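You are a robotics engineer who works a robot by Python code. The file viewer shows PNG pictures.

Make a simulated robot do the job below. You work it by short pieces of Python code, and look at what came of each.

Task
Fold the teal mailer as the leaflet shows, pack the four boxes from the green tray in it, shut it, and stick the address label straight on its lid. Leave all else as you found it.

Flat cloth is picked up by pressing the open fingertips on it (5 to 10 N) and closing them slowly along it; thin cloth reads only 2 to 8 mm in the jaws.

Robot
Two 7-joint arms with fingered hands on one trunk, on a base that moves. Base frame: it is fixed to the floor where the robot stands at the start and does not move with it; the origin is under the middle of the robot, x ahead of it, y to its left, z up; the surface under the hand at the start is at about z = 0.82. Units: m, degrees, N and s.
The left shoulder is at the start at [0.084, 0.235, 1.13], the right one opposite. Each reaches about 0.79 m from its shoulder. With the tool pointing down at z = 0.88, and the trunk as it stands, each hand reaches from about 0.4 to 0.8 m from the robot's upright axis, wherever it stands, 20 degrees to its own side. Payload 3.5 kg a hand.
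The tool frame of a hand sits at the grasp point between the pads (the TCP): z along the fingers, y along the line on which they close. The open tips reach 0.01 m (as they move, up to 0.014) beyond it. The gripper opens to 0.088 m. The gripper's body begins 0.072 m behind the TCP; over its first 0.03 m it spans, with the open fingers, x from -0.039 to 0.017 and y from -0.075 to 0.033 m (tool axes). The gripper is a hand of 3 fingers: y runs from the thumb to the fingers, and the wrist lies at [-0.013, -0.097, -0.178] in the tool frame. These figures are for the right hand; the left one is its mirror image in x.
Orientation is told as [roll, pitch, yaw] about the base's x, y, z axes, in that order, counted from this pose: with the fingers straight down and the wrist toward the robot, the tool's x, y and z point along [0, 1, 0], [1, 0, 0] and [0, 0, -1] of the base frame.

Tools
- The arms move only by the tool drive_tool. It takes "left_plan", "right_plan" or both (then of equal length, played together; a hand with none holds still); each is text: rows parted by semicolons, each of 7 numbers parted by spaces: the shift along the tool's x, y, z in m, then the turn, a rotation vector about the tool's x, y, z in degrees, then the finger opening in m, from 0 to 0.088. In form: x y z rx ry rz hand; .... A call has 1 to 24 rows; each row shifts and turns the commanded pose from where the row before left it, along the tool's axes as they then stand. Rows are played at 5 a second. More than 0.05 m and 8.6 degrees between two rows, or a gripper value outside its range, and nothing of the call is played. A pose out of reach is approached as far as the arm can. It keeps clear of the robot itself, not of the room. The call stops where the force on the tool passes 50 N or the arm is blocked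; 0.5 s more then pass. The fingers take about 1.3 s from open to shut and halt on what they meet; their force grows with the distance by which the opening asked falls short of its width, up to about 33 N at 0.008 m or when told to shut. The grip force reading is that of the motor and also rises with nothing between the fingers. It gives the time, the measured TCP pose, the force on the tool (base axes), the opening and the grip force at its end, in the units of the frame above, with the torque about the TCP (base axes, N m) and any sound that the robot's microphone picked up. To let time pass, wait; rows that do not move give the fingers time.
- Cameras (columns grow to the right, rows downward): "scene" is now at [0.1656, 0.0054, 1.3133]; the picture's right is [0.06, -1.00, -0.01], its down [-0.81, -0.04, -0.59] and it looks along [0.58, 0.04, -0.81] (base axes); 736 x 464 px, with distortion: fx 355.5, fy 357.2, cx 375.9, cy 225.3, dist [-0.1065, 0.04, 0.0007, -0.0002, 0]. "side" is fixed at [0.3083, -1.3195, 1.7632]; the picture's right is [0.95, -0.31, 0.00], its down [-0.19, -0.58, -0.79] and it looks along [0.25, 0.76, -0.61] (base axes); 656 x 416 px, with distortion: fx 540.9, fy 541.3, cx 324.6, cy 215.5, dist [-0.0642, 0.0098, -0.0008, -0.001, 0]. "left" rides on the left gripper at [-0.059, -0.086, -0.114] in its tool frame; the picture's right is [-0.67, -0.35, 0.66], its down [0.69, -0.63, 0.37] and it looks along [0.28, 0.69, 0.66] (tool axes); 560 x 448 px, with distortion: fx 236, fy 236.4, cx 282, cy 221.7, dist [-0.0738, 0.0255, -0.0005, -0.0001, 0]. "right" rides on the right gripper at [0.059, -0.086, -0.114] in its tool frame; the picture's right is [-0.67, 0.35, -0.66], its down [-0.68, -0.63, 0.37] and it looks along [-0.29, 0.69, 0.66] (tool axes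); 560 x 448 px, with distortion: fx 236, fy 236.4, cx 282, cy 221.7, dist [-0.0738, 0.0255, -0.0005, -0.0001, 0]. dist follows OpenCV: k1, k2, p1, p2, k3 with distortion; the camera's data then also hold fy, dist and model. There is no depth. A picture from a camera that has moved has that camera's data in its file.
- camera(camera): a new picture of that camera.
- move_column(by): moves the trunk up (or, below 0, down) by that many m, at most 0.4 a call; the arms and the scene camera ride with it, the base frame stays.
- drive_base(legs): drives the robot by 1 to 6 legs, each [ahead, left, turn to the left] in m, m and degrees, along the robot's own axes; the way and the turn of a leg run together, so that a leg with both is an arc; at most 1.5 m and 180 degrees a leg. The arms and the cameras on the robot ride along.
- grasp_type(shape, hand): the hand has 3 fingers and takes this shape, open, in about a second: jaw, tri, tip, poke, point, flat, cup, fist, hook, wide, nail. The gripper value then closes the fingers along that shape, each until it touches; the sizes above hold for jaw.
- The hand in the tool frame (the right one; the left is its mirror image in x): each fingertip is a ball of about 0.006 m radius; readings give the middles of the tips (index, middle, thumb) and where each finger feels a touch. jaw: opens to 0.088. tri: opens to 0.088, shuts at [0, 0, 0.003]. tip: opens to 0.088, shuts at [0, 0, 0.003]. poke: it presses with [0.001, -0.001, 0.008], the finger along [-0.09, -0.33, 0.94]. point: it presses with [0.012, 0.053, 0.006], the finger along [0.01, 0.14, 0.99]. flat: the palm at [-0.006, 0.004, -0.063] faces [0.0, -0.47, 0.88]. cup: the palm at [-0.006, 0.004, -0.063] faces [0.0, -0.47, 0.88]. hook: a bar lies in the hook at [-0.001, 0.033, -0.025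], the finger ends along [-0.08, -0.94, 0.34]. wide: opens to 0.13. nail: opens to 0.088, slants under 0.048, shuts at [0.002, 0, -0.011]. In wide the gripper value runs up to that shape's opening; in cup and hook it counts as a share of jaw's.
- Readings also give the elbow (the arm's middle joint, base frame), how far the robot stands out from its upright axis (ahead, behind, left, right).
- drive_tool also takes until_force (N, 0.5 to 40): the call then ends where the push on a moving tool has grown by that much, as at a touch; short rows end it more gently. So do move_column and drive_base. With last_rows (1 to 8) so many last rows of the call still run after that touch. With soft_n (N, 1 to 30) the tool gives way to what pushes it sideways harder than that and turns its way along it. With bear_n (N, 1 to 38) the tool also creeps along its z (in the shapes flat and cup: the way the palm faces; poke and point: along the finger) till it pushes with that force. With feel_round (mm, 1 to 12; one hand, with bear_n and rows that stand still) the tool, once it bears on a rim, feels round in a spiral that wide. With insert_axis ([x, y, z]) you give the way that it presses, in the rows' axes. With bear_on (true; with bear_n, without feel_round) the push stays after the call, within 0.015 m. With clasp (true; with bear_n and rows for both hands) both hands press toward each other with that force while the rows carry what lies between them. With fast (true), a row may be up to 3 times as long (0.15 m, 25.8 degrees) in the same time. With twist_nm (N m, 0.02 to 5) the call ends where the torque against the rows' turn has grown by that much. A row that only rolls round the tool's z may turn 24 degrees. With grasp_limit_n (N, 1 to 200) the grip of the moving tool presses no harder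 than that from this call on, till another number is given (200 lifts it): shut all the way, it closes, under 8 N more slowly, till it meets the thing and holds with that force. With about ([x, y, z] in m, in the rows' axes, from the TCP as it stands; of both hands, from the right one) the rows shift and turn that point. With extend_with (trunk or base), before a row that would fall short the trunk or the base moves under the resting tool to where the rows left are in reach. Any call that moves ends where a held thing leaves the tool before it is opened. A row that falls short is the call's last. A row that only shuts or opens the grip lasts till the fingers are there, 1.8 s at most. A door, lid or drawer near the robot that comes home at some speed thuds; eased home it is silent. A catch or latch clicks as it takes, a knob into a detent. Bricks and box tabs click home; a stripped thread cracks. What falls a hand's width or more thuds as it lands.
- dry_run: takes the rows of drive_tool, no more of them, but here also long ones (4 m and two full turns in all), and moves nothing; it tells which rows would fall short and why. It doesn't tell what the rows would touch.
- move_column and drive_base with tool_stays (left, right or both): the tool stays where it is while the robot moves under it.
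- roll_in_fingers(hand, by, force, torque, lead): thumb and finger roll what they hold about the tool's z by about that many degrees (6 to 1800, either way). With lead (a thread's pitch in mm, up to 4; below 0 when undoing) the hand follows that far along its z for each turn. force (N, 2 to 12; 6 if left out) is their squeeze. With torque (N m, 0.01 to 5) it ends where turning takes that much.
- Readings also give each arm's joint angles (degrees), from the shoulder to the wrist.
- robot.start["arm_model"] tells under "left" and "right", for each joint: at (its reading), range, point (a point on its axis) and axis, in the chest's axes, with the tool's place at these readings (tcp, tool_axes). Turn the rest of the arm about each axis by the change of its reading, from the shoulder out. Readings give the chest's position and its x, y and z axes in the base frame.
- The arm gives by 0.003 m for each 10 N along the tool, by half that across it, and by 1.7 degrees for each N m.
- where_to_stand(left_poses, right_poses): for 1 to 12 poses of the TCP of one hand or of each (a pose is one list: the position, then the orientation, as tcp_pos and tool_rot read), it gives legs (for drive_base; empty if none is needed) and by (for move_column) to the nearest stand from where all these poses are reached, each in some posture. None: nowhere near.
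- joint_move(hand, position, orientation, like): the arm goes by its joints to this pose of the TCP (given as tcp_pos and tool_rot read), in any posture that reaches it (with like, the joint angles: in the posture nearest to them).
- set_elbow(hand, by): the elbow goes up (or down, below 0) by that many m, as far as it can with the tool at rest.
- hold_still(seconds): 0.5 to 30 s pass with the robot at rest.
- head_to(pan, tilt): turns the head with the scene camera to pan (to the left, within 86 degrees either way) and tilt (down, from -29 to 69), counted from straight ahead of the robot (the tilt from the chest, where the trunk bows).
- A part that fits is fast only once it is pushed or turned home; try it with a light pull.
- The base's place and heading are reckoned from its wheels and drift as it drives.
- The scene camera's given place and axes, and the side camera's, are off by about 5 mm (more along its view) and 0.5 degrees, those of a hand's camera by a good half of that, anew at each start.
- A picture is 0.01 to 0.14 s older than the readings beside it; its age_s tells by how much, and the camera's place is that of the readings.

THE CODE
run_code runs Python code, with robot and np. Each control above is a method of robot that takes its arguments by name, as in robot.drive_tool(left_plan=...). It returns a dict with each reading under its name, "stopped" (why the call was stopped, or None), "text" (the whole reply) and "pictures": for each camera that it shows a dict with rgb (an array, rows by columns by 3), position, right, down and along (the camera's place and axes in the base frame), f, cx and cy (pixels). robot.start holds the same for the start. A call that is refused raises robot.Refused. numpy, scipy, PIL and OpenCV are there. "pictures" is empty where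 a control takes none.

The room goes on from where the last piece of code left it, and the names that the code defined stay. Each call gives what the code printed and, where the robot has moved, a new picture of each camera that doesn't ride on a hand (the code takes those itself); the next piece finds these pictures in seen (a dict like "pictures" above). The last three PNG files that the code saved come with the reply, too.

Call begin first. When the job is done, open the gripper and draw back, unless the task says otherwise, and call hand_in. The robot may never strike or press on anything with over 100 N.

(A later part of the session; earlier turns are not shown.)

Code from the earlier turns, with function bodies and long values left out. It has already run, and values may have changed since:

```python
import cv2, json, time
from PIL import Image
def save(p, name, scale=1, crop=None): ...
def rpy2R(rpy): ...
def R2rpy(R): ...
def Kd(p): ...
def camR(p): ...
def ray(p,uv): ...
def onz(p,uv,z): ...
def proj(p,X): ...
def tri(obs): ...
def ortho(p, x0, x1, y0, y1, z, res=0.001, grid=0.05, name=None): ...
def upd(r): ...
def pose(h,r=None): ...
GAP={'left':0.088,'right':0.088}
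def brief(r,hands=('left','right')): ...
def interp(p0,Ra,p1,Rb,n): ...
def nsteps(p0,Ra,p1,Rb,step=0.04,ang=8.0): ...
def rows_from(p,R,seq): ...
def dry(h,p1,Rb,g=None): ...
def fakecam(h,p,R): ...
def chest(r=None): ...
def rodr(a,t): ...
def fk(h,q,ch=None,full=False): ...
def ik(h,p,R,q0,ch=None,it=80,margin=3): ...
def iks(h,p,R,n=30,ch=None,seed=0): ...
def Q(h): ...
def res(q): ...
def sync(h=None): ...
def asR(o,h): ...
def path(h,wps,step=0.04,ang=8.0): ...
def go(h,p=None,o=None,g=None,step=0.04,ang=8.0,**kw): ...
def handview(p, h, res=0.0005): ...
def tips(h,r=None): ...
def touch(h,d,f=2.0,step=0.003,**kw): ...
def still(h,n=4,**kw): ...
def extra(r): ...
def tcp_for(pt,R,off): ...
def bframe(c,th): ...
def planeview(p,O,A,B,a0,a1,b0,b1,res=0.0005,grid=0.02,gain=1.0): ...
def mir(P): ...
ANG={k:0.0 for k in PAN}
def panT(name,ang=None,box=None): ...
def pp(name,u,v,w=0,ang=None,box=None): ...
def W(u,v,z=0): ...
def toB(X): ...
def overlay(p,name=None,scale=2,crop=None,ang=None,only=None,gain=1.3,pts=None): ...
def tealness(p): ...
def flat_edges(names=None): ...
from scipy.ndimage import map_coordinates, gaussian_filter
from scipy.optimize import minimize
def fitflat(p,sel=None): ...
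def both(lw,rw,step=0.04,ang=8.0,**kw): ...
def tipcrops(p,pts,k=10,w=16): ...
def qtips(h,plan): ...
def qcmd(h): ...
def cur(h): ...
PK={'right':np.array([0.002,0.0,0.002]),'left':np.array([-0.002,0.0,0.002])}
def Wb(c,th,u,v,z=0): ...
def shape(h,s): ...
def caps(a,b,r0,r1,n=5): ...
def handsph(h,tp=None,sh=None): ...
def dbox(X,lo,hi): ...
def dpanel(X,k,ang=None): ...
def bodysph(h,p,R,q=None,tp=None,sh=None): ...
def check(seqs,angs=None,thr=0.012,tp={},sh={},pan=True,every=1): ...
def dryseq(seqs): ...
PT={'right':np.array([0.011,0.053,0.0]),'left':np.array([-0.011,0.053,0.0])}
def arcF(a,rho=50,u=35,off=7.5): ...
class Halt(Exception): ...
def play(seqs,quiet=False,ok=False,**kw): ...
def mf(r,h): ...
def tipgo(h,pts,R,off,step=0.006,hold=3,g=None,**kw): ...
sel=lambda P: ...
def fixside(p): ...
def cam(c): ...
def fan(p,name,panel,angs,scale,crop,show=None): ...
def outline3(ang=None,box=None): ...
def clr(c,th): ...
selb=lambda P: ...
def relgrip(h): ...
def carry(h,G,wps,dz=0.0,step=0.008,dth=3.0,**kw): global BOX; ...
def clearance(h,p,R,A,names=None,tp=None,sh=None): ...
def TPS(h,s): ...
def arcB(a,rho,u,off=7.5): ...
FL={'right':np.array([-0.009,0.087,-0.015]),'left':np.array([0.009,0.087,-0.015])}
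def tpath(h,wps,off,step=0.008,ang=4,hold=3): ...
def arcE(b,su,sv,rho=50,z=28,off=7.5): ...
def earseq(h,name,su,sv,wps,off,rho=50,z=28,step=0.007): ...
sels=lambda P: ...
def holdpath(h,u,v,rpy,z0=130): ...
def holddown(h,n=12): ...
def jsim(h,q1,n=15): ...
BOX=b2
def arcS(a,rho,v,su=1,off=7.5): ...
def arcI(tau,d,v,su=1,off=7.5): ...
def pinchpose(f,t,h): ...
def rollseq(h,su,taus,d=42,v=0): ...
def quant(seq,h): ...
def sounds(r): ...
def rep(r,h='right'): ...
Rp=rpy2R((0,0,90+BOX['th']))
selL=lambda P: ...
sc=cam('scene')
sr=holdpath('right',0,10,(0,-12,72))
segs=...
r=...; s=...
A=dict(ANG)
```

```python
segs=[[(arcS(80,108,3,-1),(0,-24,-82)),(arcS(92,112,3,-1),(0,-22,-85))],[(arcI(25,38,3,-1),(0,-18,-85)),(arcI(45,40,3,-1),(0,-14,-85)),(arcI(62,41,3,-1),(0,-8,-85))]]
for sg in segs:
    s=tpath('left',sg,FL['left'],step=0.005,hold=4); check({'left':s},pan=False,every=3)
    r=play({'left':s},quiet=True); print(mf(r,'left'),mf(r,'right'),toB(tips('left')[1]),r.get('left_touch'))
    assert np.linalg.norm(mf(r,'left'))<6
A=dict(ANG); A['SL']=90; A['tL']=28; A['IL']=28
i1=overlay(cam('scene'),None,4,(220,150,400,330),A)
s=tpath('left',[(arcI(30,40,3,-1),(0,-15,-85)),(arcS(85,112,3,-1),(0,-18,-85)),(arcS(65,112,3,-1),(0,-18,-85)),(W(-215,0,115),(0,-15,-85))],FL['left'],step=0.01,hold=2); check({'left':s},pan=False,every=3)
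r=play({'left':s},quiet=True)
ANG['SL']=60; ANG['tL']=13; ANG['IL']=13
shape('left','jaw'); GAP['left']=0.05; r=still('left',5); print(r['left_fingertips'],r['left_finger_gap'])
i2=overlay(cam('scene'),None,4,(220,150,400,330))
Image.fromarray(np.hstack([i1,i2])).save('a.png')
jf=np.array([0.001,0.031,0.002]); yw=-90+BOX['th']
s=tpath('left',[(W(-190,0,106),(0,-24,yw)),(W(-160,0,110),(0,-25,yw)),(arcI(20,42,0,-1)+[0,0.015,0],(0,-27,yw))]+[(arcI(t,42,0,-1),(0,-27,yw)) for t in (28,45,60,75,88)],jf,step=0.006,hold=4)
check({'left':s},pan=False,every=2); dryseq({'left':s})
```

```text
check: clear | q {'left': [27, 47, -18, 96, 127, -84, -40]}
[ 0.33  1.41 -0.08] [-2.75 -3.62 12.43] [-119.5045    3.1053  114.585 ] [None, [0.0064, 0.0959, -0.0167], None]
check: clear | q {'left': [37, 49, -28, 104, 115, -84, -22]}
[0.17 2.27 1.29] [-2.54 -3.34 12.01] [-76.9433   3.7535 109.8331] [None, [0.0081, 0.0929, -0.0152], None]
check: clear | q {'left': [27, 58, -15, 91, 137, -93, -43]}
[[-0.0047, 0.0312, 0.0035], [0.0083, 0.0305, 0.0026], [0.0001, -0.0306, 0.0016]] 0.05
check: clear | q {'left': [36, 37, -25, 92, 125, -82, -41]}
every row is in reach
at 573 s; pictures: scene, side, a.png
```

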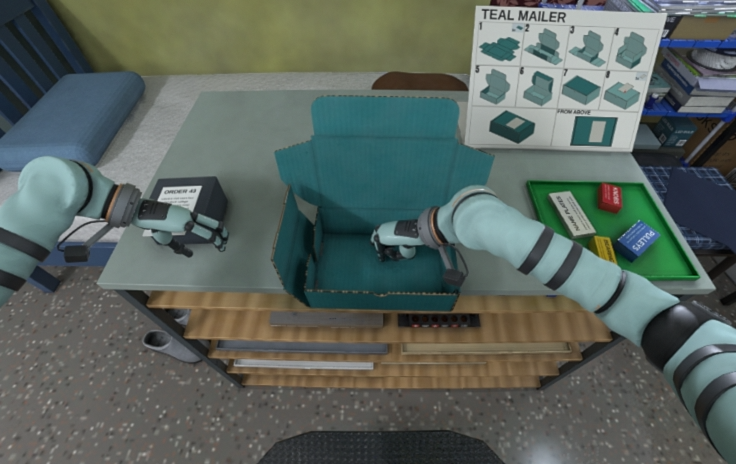

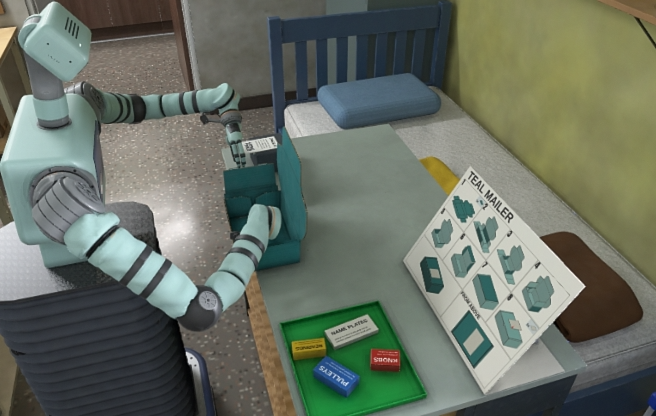

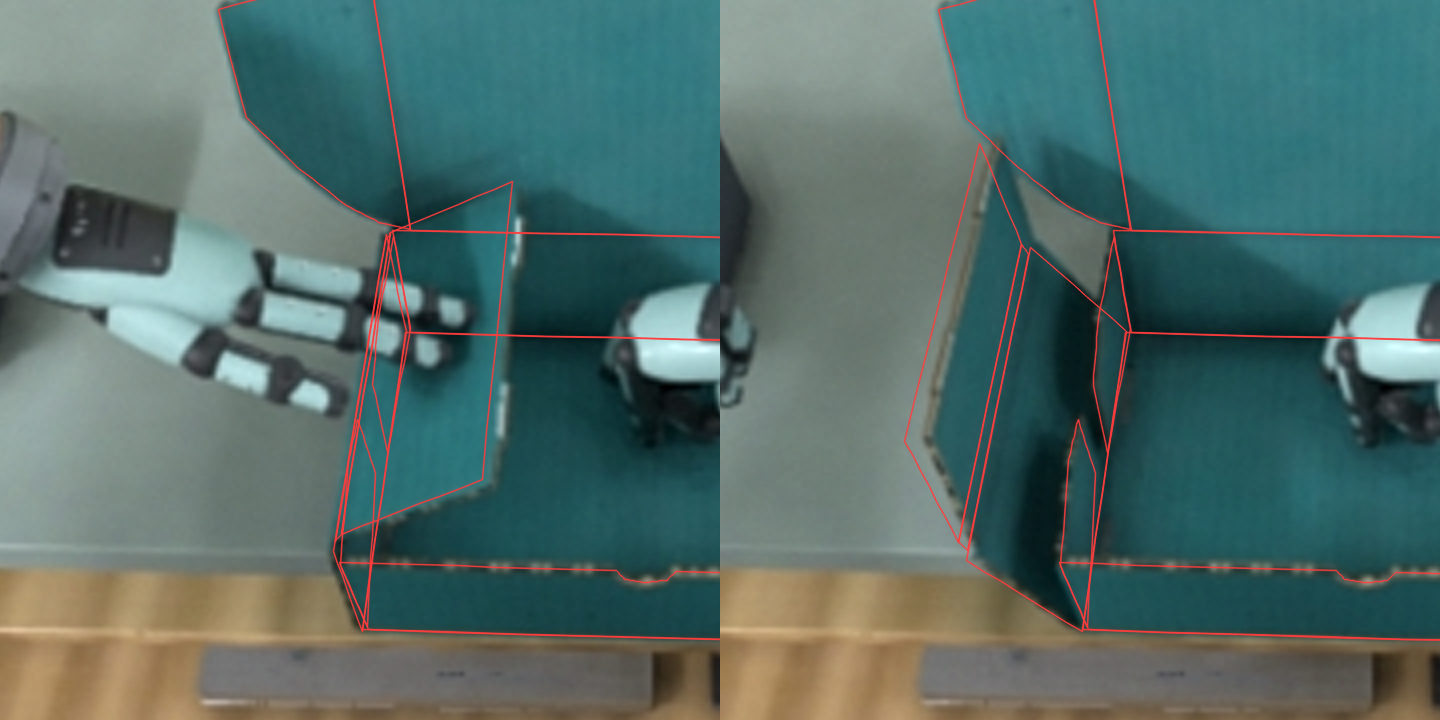

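```python
r=play({'left':s},quiet=True); rep(r,'left')
ims=[]
for t0,t1 in ((90,120),(120,150)):
    sq,an=rollseq('left',-1,np.arange(t0+3.75,t1+0.1,3.75)); sq=quant(sq,'left')
    r=play({'left':sq+[sq[-1]]*4},quiet=True,ok=True,grasp_limit_n=20); rep(r,'left')
    ims.append(overlay(cam('scene'),None,5,(250,170,380,330),an[-1]))
    assert np.linalg.norm(mf(r,'left'))<9
Rp=rpy2R((0,0,-90+BOX['th']))
r=play({'left':[(W(-104,-1,37),rpy2R((0,-3,-90+BOX['th'])),0.034)]+[(W(-105,-1,z),Rp,0.034) for z in (34,31,28,26,24,24,24)]},quiet=True,ok=True); rep(r,'left')
Image.fromarray(np.hstack(ims)).save('a.png')
_=overlay(cam('right'),'b.png',4,(150,40,390,270),A,only=[],gain=1.6)
```

```text
0.05 None F [0.57 2.77 3.  ] other [-2.28 -2.81 12.15] gap 0.0506 gf 0.0 [[-70.0, -7.0, 84.0], [-69.0, 7.0, 84.0], [-128.0, -2.0, 57.0]] []
0.04594102996674493 None F [-0.27  3.38  3.19] other [-1.64 -2.92 11.87] gap 0.0462 gf 2.0 [[-72.0, -6.0, 61.0], [-72.0, 8.0, 61.0], [-129.0, -1.0, 46.0]] []
0.030077807186856393 None F [0.09 5.37 5.61] other [-1.16 -3.45 11.87] gap 0.0322 gf 6.5 [[-84.0, -5.0, 41.0], [-83.0, 9.0, 42.0], [-128.0, -0.0, 37.0]] []
0.034 None F [-0.29 -0.26  2.2 ] other [-2.14 -2.3  12.15] gap 0.0349 gf 0.1 [[-85.0, -6.0, 20.0], [-83.0, 8.0, 21.0], [-131.0, -2.0, 21.0]] []
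at 591 s; pictures: scene, side, a.png, b.png
```

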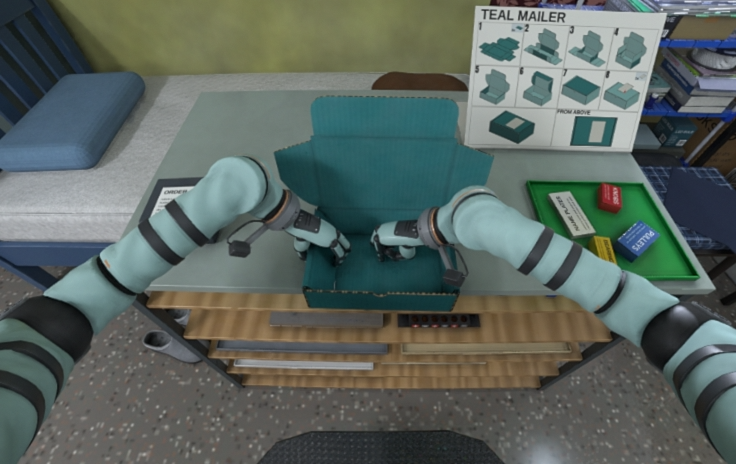

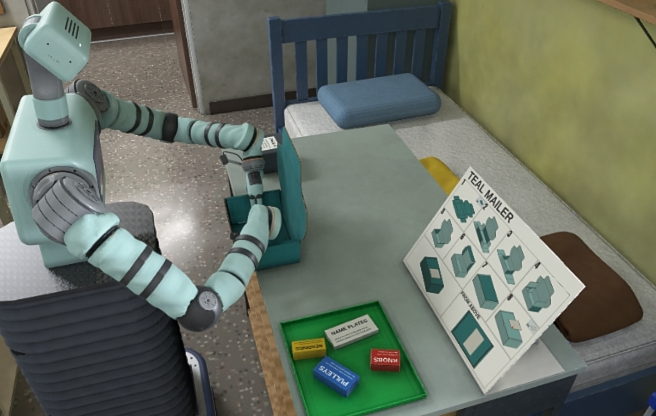

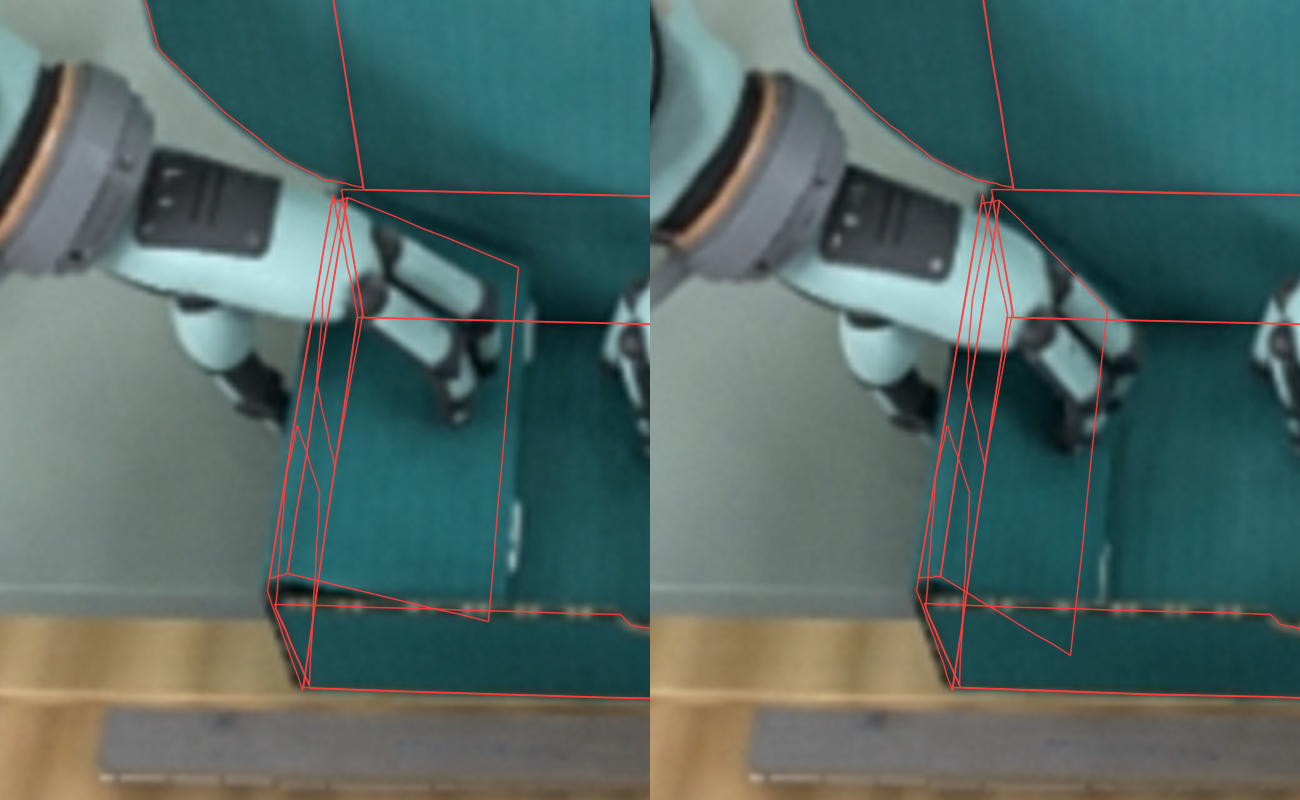

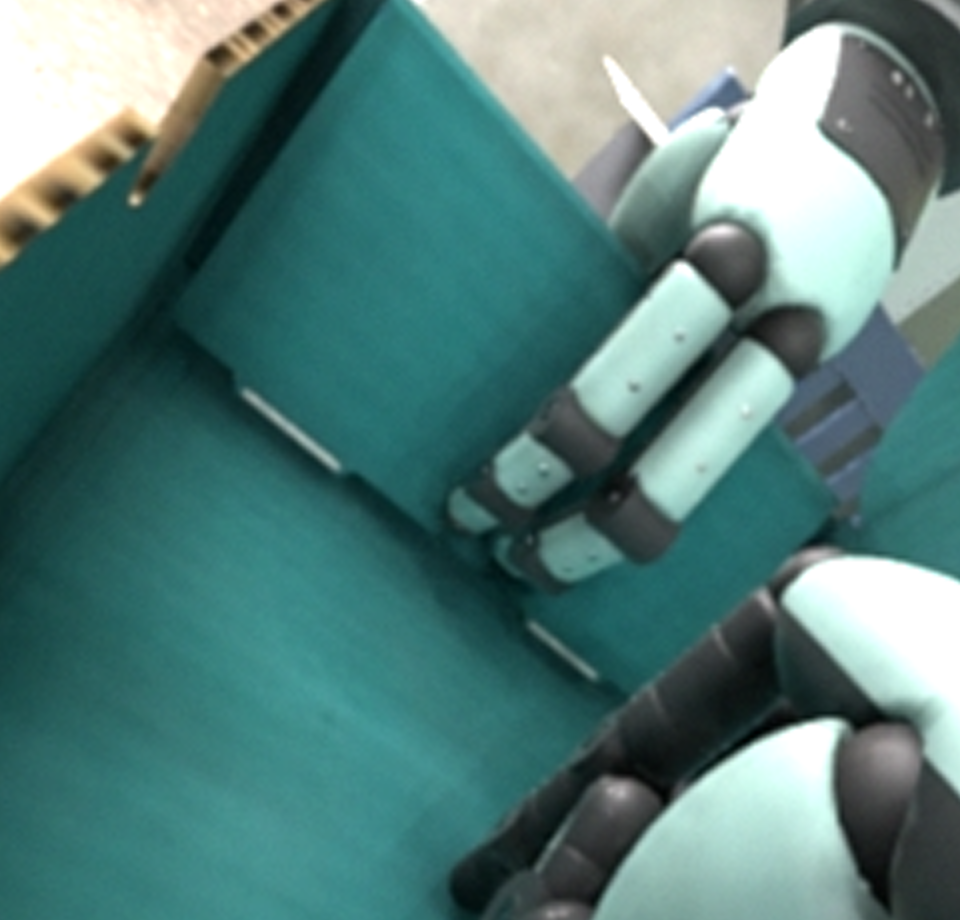

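```python
r=play({'left':[(W(-u,-1,25),Rp,g) for u,g in ((106,0.030),(107,0.026),(108,0.022),(110,0.016),(111,0.010),(111,0.010),(111,0.010),(111,0.010),(111,0.010))]},quiet=True,ok=True,grasp_limit_n=20); rep(r,'left')
for lim,u in ((26,112),(33,113)):
    r=play({'left':[(W(-u,-1,25.5),Rp,0.004)]*7},quiet=True,ok=True,grasp_limit_n=lim); rep(r,'left')
_=overlay(cam('right'),'a.png',4,(150,40,390,270),A,only=[],gain=1.6)
if r['left_finger_gap']<0.012:
    r=play({'left':[(W(-113,-1,25.5),Rp,g) for g in (0.012,0.02,0.03,0.04,0.04,0.04)]},quiet=True,ok=True); rep(r,'left')
    r=go('left',W(-113,-1,100),step=0.015,quiet=True); print(sounds(r))
    r=go('left',W(-200,-40,140),(0,-10,-70),quiet=True)
    _=overlay(cam('right'),'b.png',4,(150,40,390,270),A,only=[],gain=1.6)
```

```text
0.01 None F [-0.17  0.49  0.46] other [-1.7  -2.11 11.74] gap 0.0234 gf 20.4 [[-96.0, -5.0, 21.0], [-95.0, 8.0, 21.0], [-129.0, -1.0, 22.0]] []
0.004 None F [ 0.06  5.95 -2.66] other [-1.91 -3.1  12.09] gap 0.0142 gf 26.2 [[-107.0, -4.0, 22.0], [-106.0, 6.0, 22.0], [-126.0, -1.0, 22.0]] []
0.004 None F [-0.14  4.73 -2.55] other [-0.47 -4.57 12.36] gap 0.0099 gf 25.2 [[-107.0, -6.0, 23.0], [-107.0, 7.0, 23.0], [-123.0, -1.0, 22.0]] []
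0.04 None F [0.39 0.65 0.19] other [-0.93 -4.46 12.43] gap 0.0388 gf 0.1 [[-89.0, -7.0, 21.0], [-88.0, 7.0, 21.0], [-141.0, -1.0, 21.0]] ['heard: click, click']
[]
at 602 s; pictures: scene, side, a.png, b.png
```

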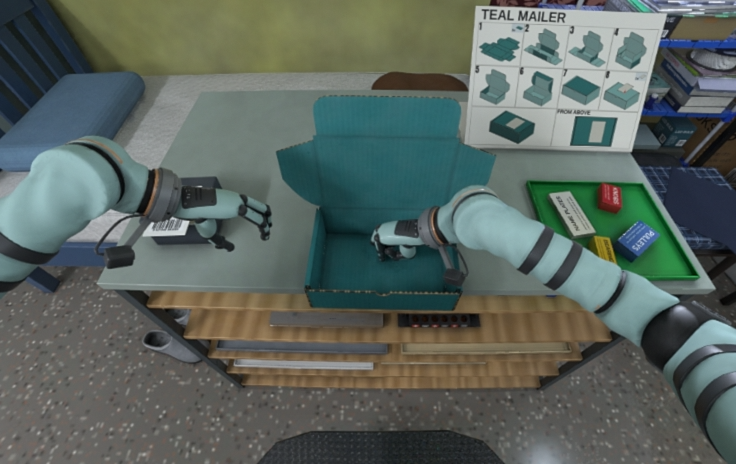

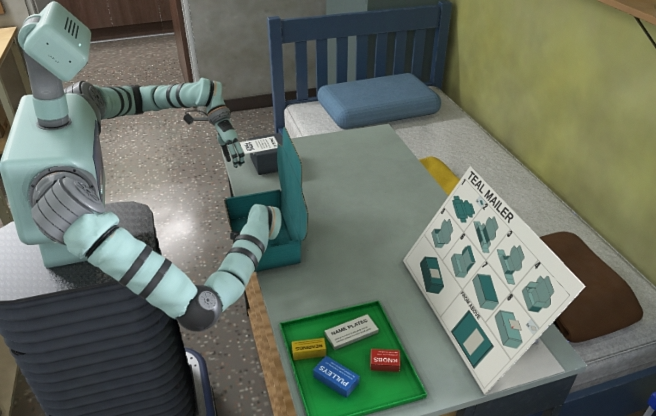

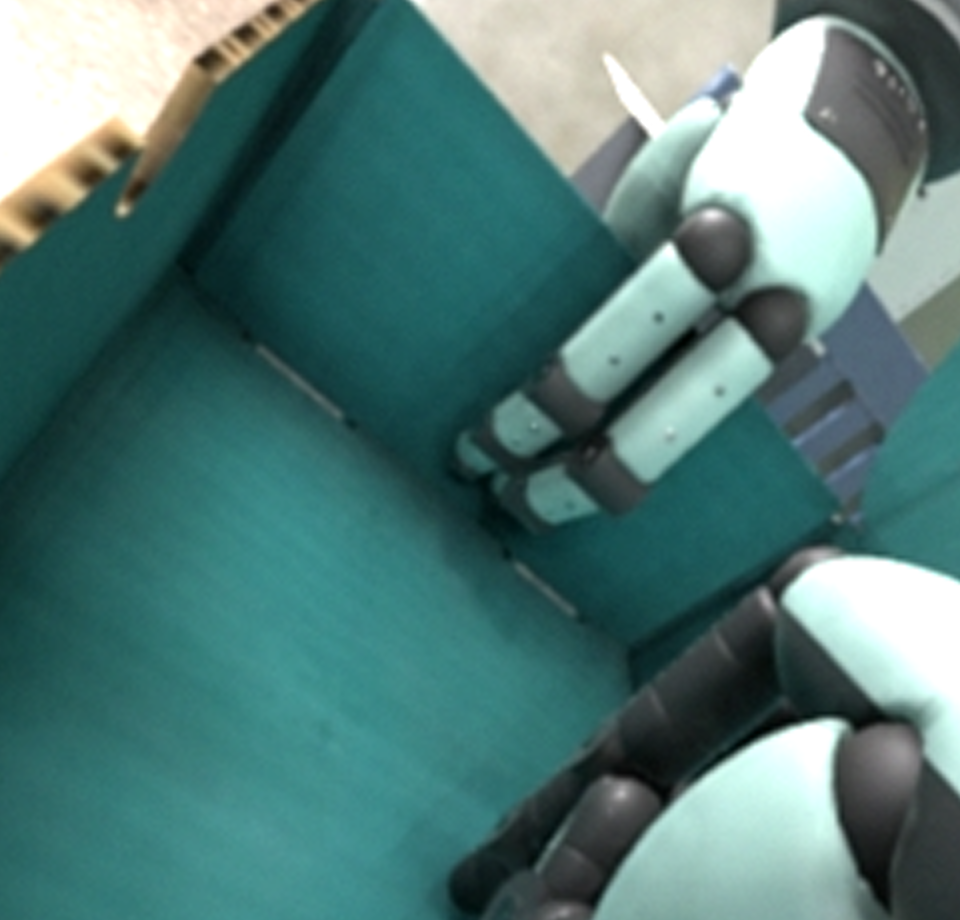

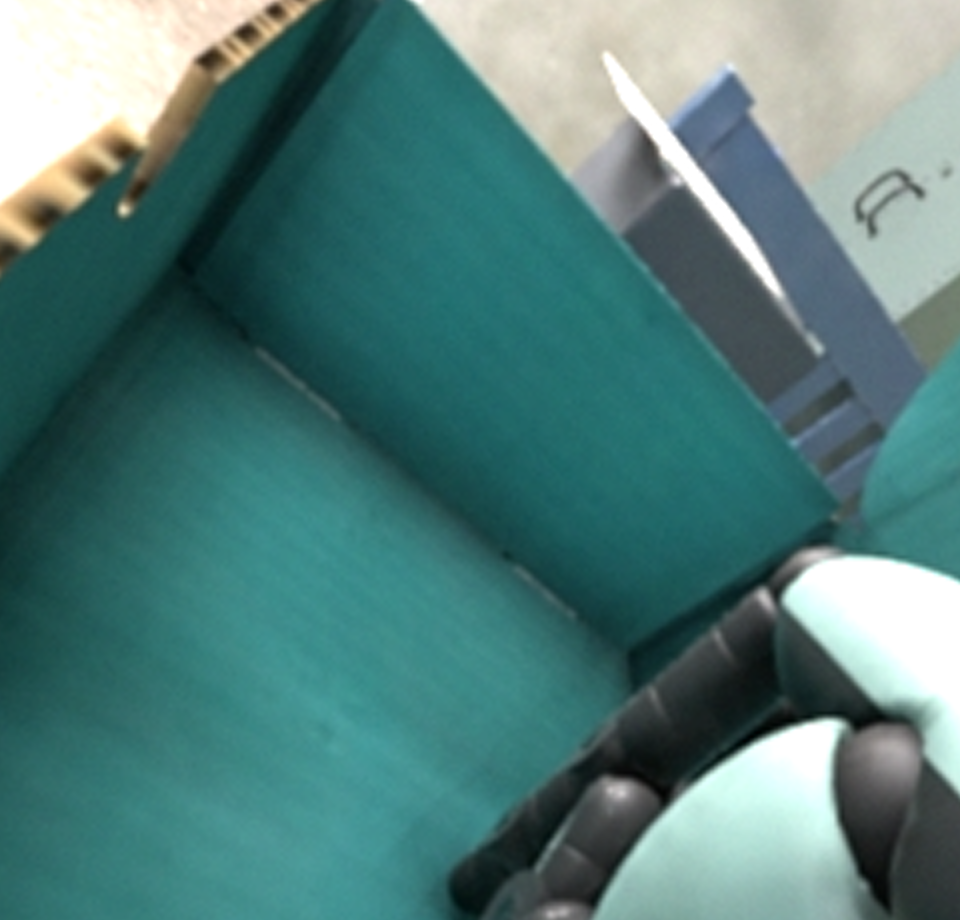

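```python
ANG.update(SL=90,tL=90,IL=90,eFL=90,eBL=90,eBR=90)
sync('right'); r=go('right',cur('right')[0]+[0,0,0.012],step=0.012,quiet=True)
shape('left','point')
def edgefit(p,edges,x0,build,sig=(2.0,1.0)):
    g=cv2.cvtColor(p['rgb'],cv2.COLOR_RGB2LAB).astype(np.float32); x=np.array(x0,float)
    for sg in sig:
        Gs=[gaussian_filter(g[...,c],sg) for c in range(3)]
        Gm=np.sqrt(sum(w*(np.gradient(a,axis=0)**2+np.gradient(a,axis=1)**2) for w,a in zip((0.5,2,1),Gs))); Gm=np.sqrt(Gm)
        def cost(x):
            ang,box=build(x); X=[]
            for k,a,b in edges:
                R,t=panT(k,ang,box); X.append(np.linspace(np.array([*a,0])/1000.,np.array([*b,0])/1000.,14)@R.T+t)
            uv=proj(p,np.vstack(X)); return -map_coordinates(Gm,uv.T[::-1],order=1,mode='nearest').mean()
        o=minimize(cost,x,method='Nelder-Mead',options=dict(initial_simplex=np.vstack([x,x+np.eye(len(x))*2*sg]),xatol=0.05,fatol=1e-4)); x=o.x
    return build(x),o.fun
RIM=[('F',(-112,-146),(-14,-146)),('F',(14,-146),(112,-146)),('F',(-112,-76),(112,-76)),('SL',(-188,-70),(-188,70)),('SR',(188,-70),(188,70)),('F',(-116,-80),(-116,-144)),('F',(116,-80),(116,-144))]
def fitbox(p,edges=RIM):
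    (a,b),f=edgefit(p,edges,np.r_[BOX['c']*1000,BOX['th']*2],lambda x:(ANG,dict(c=x[:2]/1000,th=x[2]/2))); return b,f
sc=cam('scene'); print(fitbox(sc),BOX)
R=rpy2R((0,-12,60)); s=path('right',[(tcp_for(W(-42,5,19),R,PK['right']),R)],step=0.015); check({'right':s}); r=play({'right':s},quiet=True); holddown('right',16)
def dustpt(su,phi,s=45,h=62,off=7.5,kd=30.0,ph0=0.0,lid0=0.0):
    n='R' if su>0 else 'L'; A=dict(ANG); A['d'+n]=max(phi,ph0)
    A['lid']=lid0+kd*np.clip((phi-ph0)/34,0,1)*np.cos(np.radians(phi))
    B=dict(A); B['d'+n]=phi
    return pp('d'+n,su*(106.5+s),147+h,-off,B),A
def dustseq(h,su,p0,p1,step=4.0,**kw):
    seq=[];angs=[]; n=int(np.ceil(abs(p1-p0)/step))
    for phi in np.linspace(p0,p1,n+1)[1:]:
        X,A=dustpt(su,phi,**kw); R=rpy2R((0,-28,su*np.interp(phi,[0,60,130],[98,92,78])))
        seq.append((tcp_for(X,R,PT[h]),R,GAP[h])); angs.append(A)
    return seq,angs
for phi in (-15,0,17,34,50,70,90,110,126): X,A=dustpt(-1,phi); print(phi,toB(X).round(0),round(A['lid']))
sd_,ad=dustseq('left',-1,-20,126)
s0_=tpath('left',[(W(-215,60,150),(0,-25,-90)),(W(-205,105,140),(0,-28,-98)),(dustpt(-1,-20)[0],(0,-28,-98))],PT['left'],step=0.02,ang=7,hold=0)
check({'left':s0_+sd_},[ANG]*len(s0_)+ad); dryseq({'left':s0_+sd_})
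```

```text
({'c': array([ 0.494 , -0.1876]), 'th': np.float64(-0.5328069399772621)}, np.float64(-2.6066524982452393)) {'c': array([ 0.4942, -0.1853]), 'th': np.float64(-1.6057114438237408)}
check: right/indextip/base 6mm@0, right/indextip/table 9mm@0 | q {'right': [43, 28, -48, 101, 60, -61, 19]}
t=607.7 stopped=stopped in row 6 (right hand): the force on the tool changed by as much as was asked; the commanded pose now lies on the row's line, as far along as the tool got
 R p=[0.5018, -0.1455, 0.831] rot=[0.1, -12.2, 60.0] F=[-1.3, 0.3, 0.4] T=[-0.01, -0.02, -0.01] gap=0.0000 gf=0.0
  >> right joints allow a turn about the tool's z of: [70.0, -250.0]
  >> stopped in row 6 (right hand): the force on the tool changed by as much as was asked; the commanded pose now lies on the row's line, as far along as the tool got
hold right [ 0.52  0.5  14.85] [-42.6155   4.4334   7.8328] [[0.0045, 0.0041, 0.0084], None, None]
-15 [-148.  102.  133.] 0
0 [-152.   90.  134.] 0
17 [-152.   62.  132.] 14
34 [-148.   39.  123.] 25
50 [-141.   34.  124.] 19
70 [-129.   32.  129.] 10
90 [-114.   38.  137.] 0
110 [-98.  50. 143.] -10
126 [-86.  63. 145.] -18
check: left/reach -6mm@9, left/indextip/dL -1mm@33, left/index/dL 0mm@17 | q {'left': [77, 21, -2, 3, 124, -111, -64]}
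every row is in reach
at 610 s; pictures: scene, side
```

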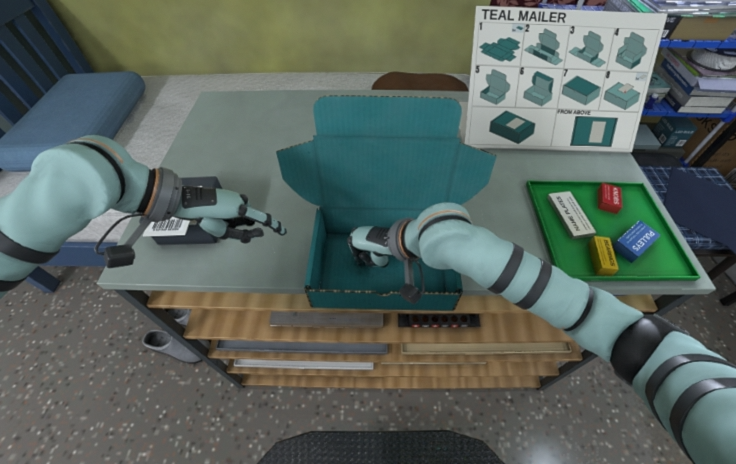

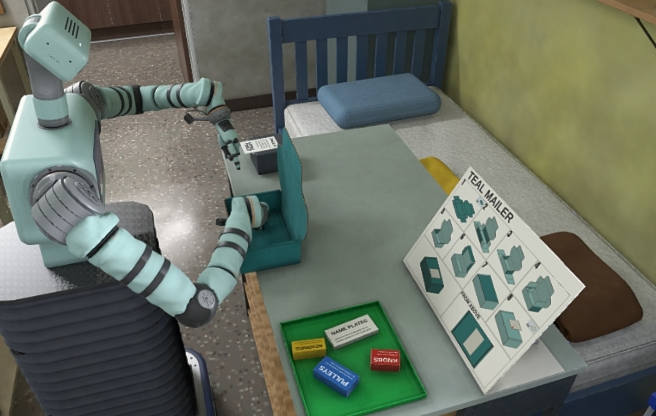

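```python
BOX=dict(c=np.array([0.494,-0.1872]),th=-1.0)
def dustseq(h,su,p0,p1,step=4.0,**kw):
    seq=[];angs=[]; n=int(np.ceil(abs(p1-p0)/step))
    for phi in np.linspace(p0,p1,n+1)[1:]:
        X,A=dustpt(su,phi,**kw); R=rpy2R((0,-28,su*np.interp(phi,[0,60,130],[92,92,78])))
        seq.append((tcp_for(X,R,PT[h]),R,GAP[h])); angs.append(A)
    return seq,angs
s0_=tpath('left',[(W(-215,60,150),(0,-25,-88)),(W(-205,103,140),(0,-28,-90)),(dustpt(-1,-15)[0],(0,-28,-92))],PT['left'],step=0.02,ang=7,hold=0)
r=play({'left':s0_},quiet=True)
ims=[];im2=[]
for a,b in ((-15,25),(25,50)):
    sq,an=dustseq('left',-1,a,b,step=2.5); r=play({'left':sq+[sq[-1]]*4},quiet=True); print(b,mf(r,'left'),mf(r,'right'),toB(tips('left')[0]),r.get('left_touch'))
    ims.append(overlay(cam('scene'),None,3,(220,60,520,330),an[-1],['lid','dL','dR','tuck','F']))
    im2.append(overlay(cam('side'),None,4,(190,100,350,290),an[-1],['lid','dL','dR','tuck','F']))
Image.fromarray(np.hstack(ims)).save('a.png'); Image.fromarray(np.hstack(im2)).save('b.png')
```

```text
25 [3.52 0.36 1.06] [-4.38 -3.14 16.39] [-150.7082   47.5892  128.7024] [[-0.0149, 0.0572, 0.0039], None, None]
50 [2.01 1.86 0.48] [-4.21 -4.16 16.53] [-141.4664   33.9097  122.2824] [[-0.0152, 0.0572, 0.004], None, None]
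at 621 s; pictures: scene, side, a.png, b.png
```

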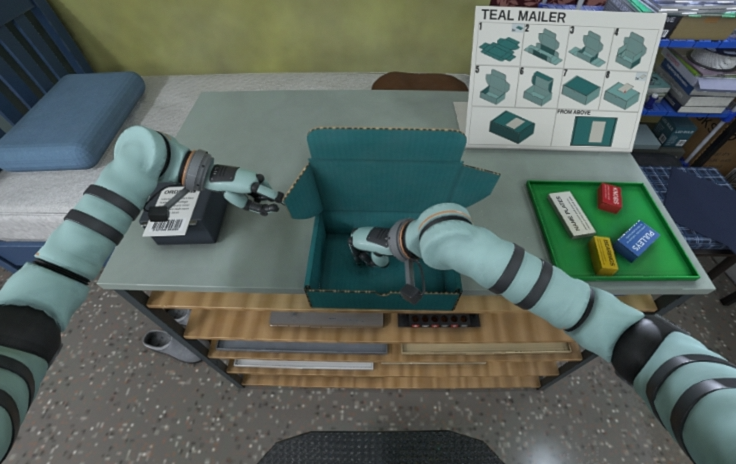

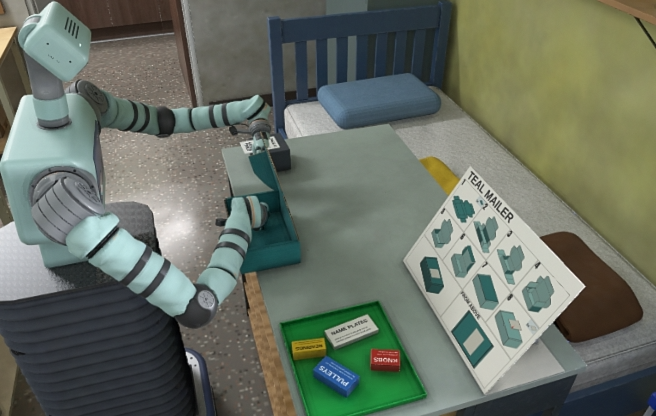

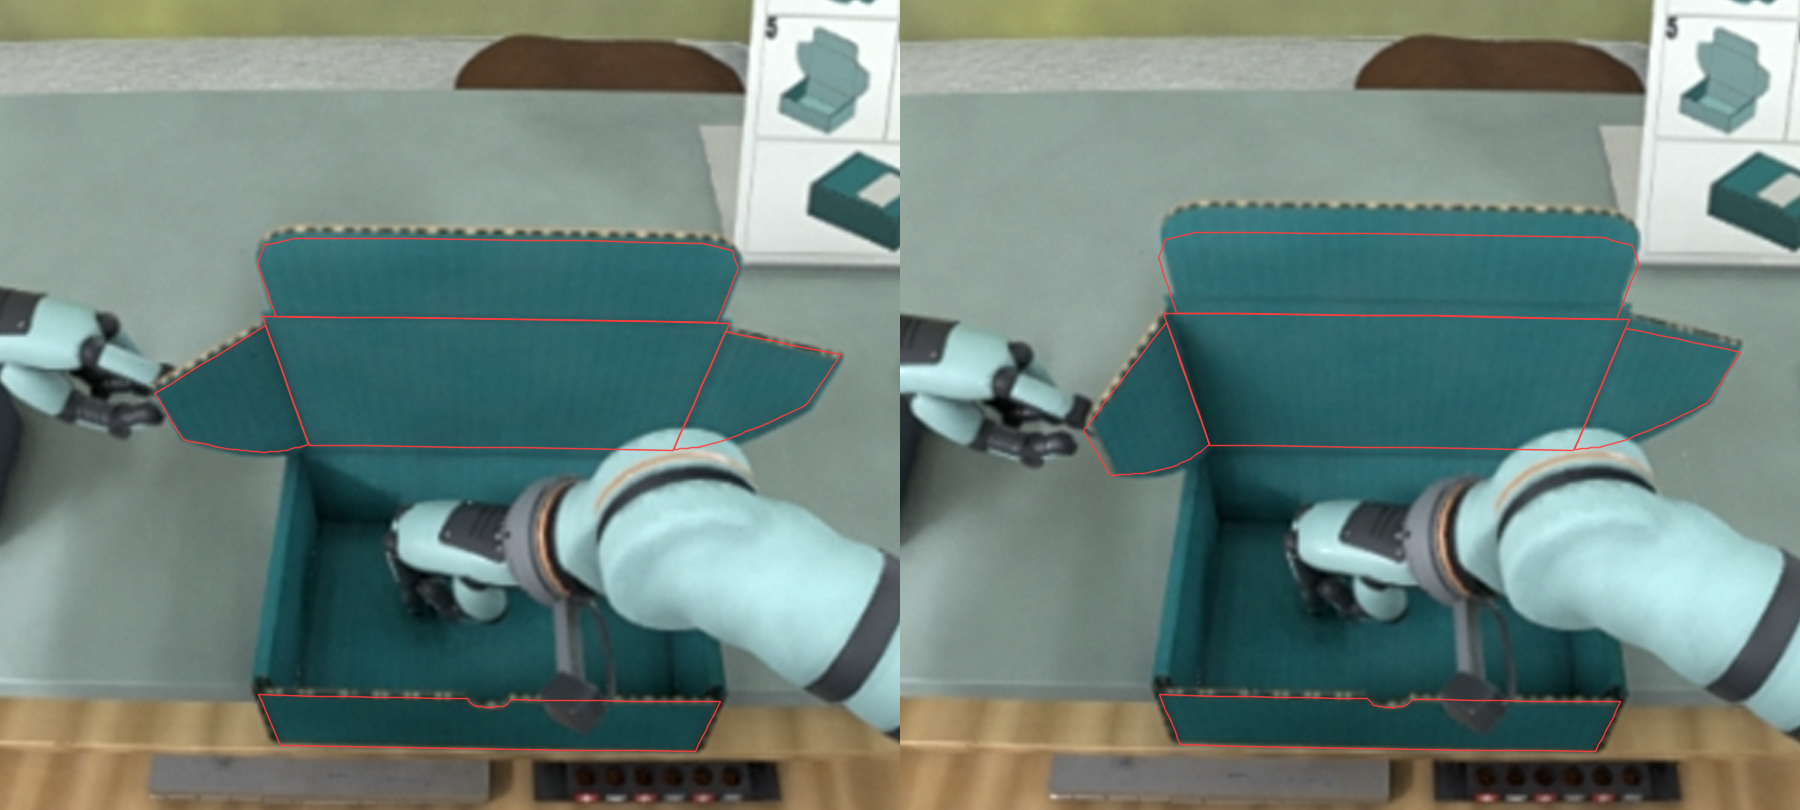

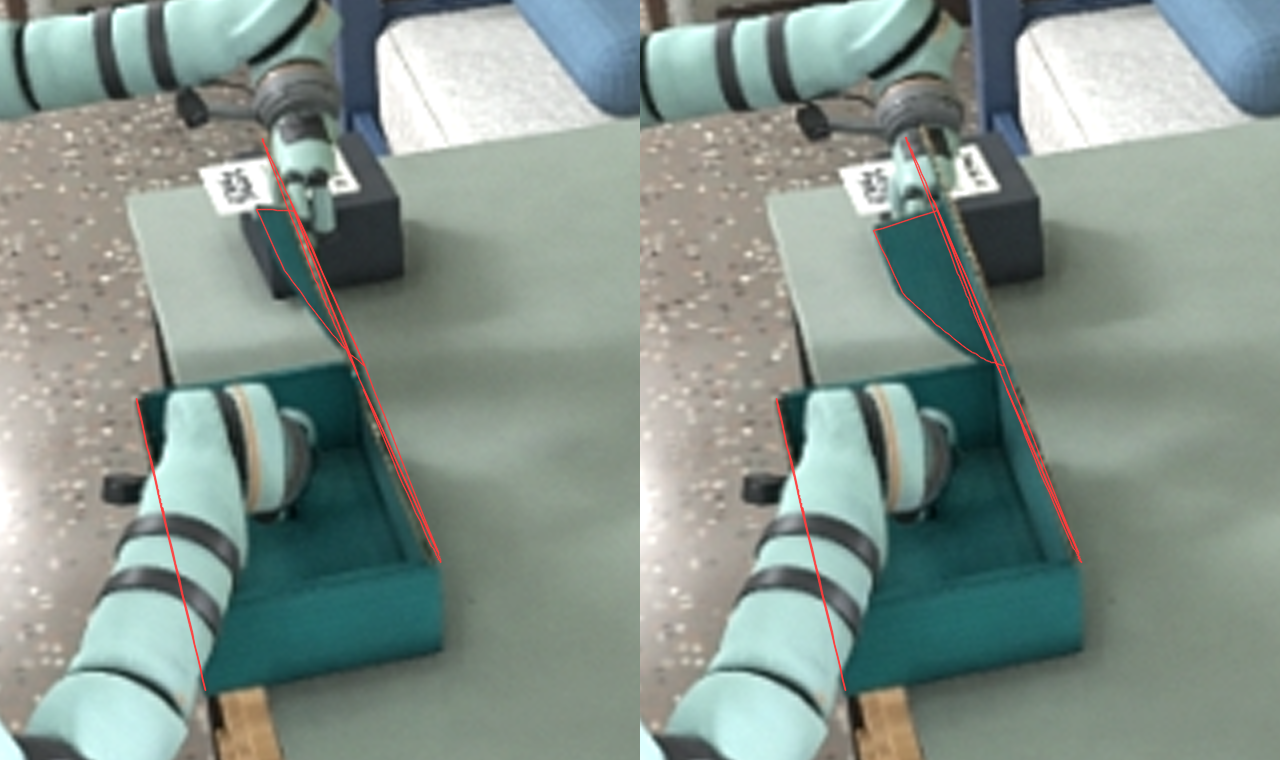

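```python
ims=[]
for a,b in ((50,95),(95,124)):
    sq,an=dustseq('left',-1,a,b,step=3.5,kd=26); r=play({'left':sq+[sq[-1]]*4},quiet=True); print(b,mf(r,'left'),mf(r,'right'),toB(tips('left')[0]),r.get('left_touch'))
    ims.append(overlay(cam('scene'),None,3,(240,60,440,330),an[-1],['lid','dL','dR','tuck','F']))
    assert np.linalg.norm(mf(r,'left'))<7
s=tpath('left',[(W(-110,45,138),(0,-28,-82)),(W(-140,38,138),(0,-28,-85)),(W(-175,30,140),(0,-28,-85))],PT['left'],step=0.006,hold=3); r=play({'left':s},quiet=True)
A=dict(ANG); A['dL']=90
ims.append(overlay(cam('scene'),None,3,(240,60,440,330),A,['lid','dL','dR','tuck','F']))
Image.fromarray(np.hstack(ims)).save('a.png')
```

```text
95 [-0.7   2.32 -1.03] [-3.64 -4.05 15.86] [-109.2256   38.9569  137.9462] [[-0.0082, 0.058, 0.0042], None, None]
124 [-1.38  2.96  0.38] [-3.08 -3.95 15.91] [-86.9376  58.5291 142.3452] [[-0.0093, 0.0578, 0.0042], None, None]
at 631 s; pictures: scene, side, a.png
```

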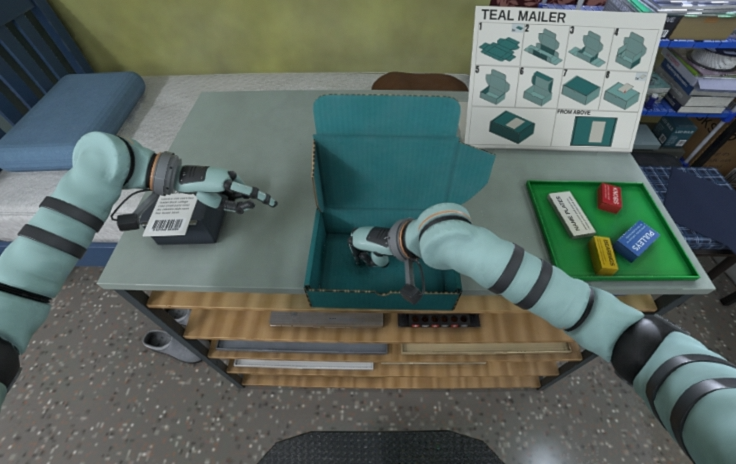

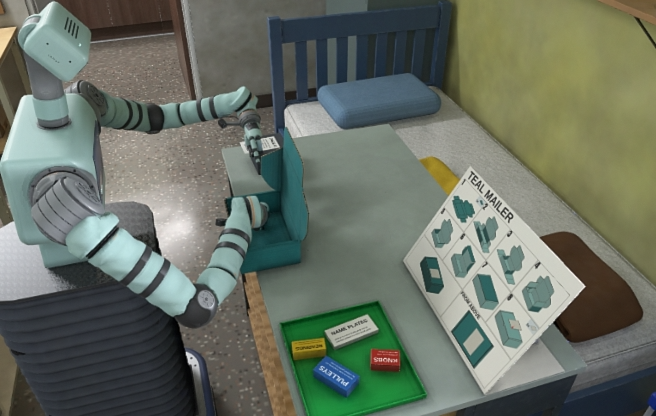

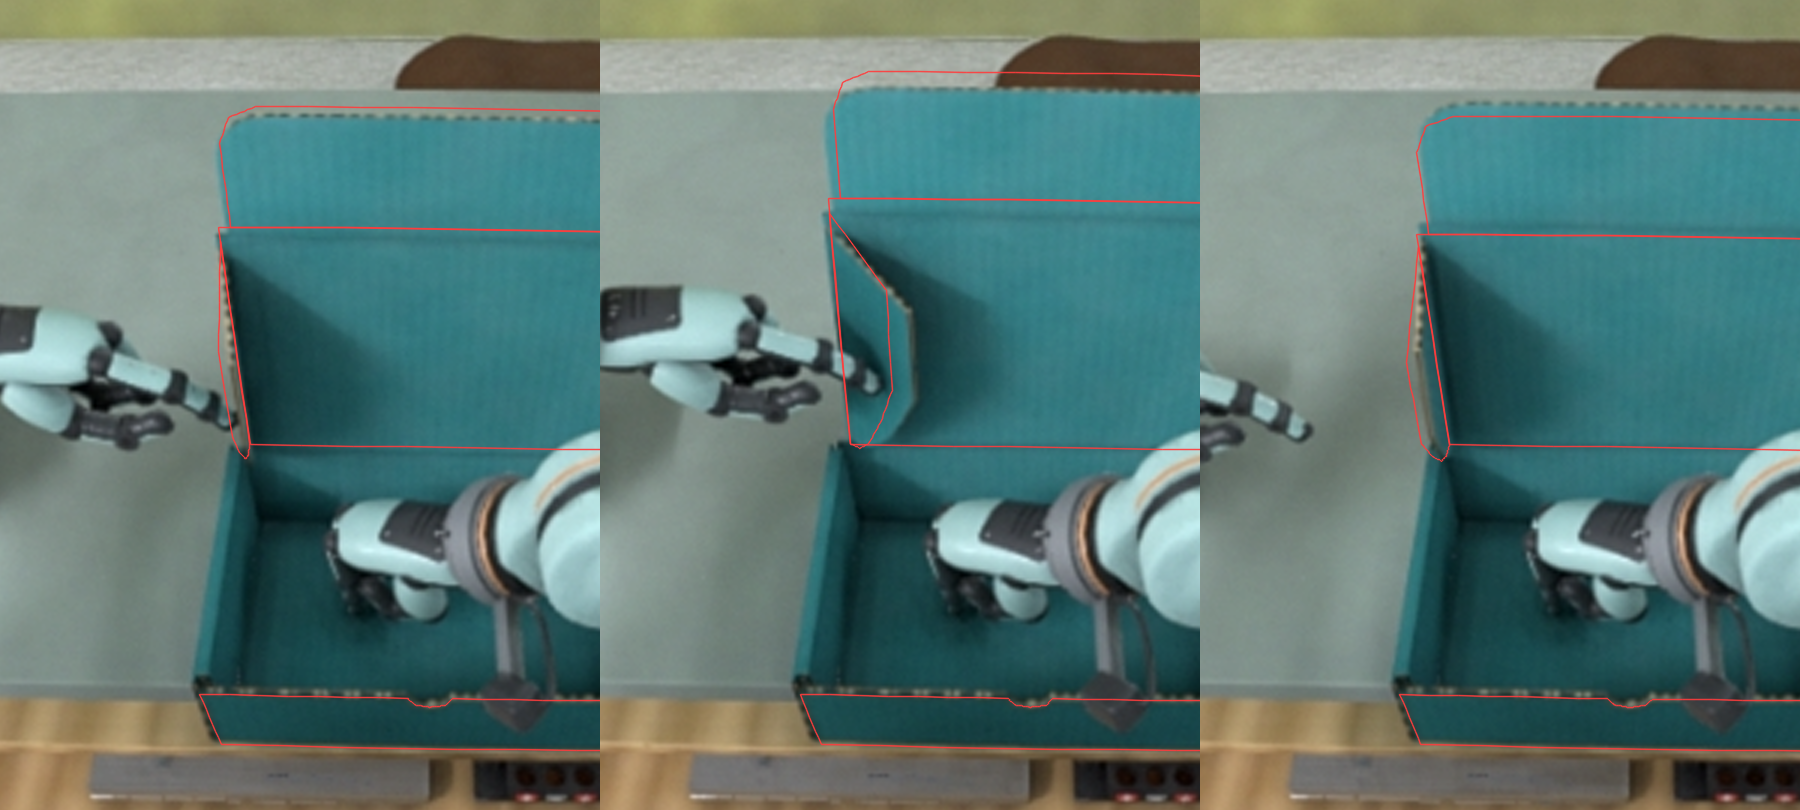

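```python
ANG['dL']=93; ANG['lid']=-2
r=play({'left':tpath('left',[(W(-200,-70,160),(0,-15,-60))],PT['left'],step=0.03,ang=7)},quiet=True)
sync('right'); r=go('right',cur('right')[0]+[0,0,0.03],step=0.015,quiet=True)
r=go('right',cur('right')[0]+[-0.01,0,0.09],quiet=True)
r=play({'right':tpath('right',[(W(170,-10,150),(0,-22,80))],PT['right'],step=0.03,ang=7)},quiet=True)
shape('right','point'); shape('left','poke')
sc=cam('scene'); print(fitbox(sc),BOX); _=overlay(sc,'a.png',3,(240,60,540,330))
R=rpy2R((0,-10,-48))
sl=path('left',[(tcp_for(W(-60,-50,130),R,PK['left']),R),(tcp_for(W(42,3,120),R,PK['left']),R),(tcp_for(W(42,3,18),R,PK['left']),R)],step=0.025); check({'left':sl}); dryseq({'left':sl})
```

```text
({'c': array([ 0.4949, -0.1875]), 'th': np.float64(-0.3503518761965271)}, np.float64(-2.596863031387329)) {'c': array([ 0.494 , -0.1872]), 'th': -1.0}
check: left/indextip/base 8mm@17, left/indextip/table 10mm@17 | q {'left': [45, 23, -53, 102, 47, -69, 42]}
every row is in reach
at 641 s; pictures: scene, side, a.png
```

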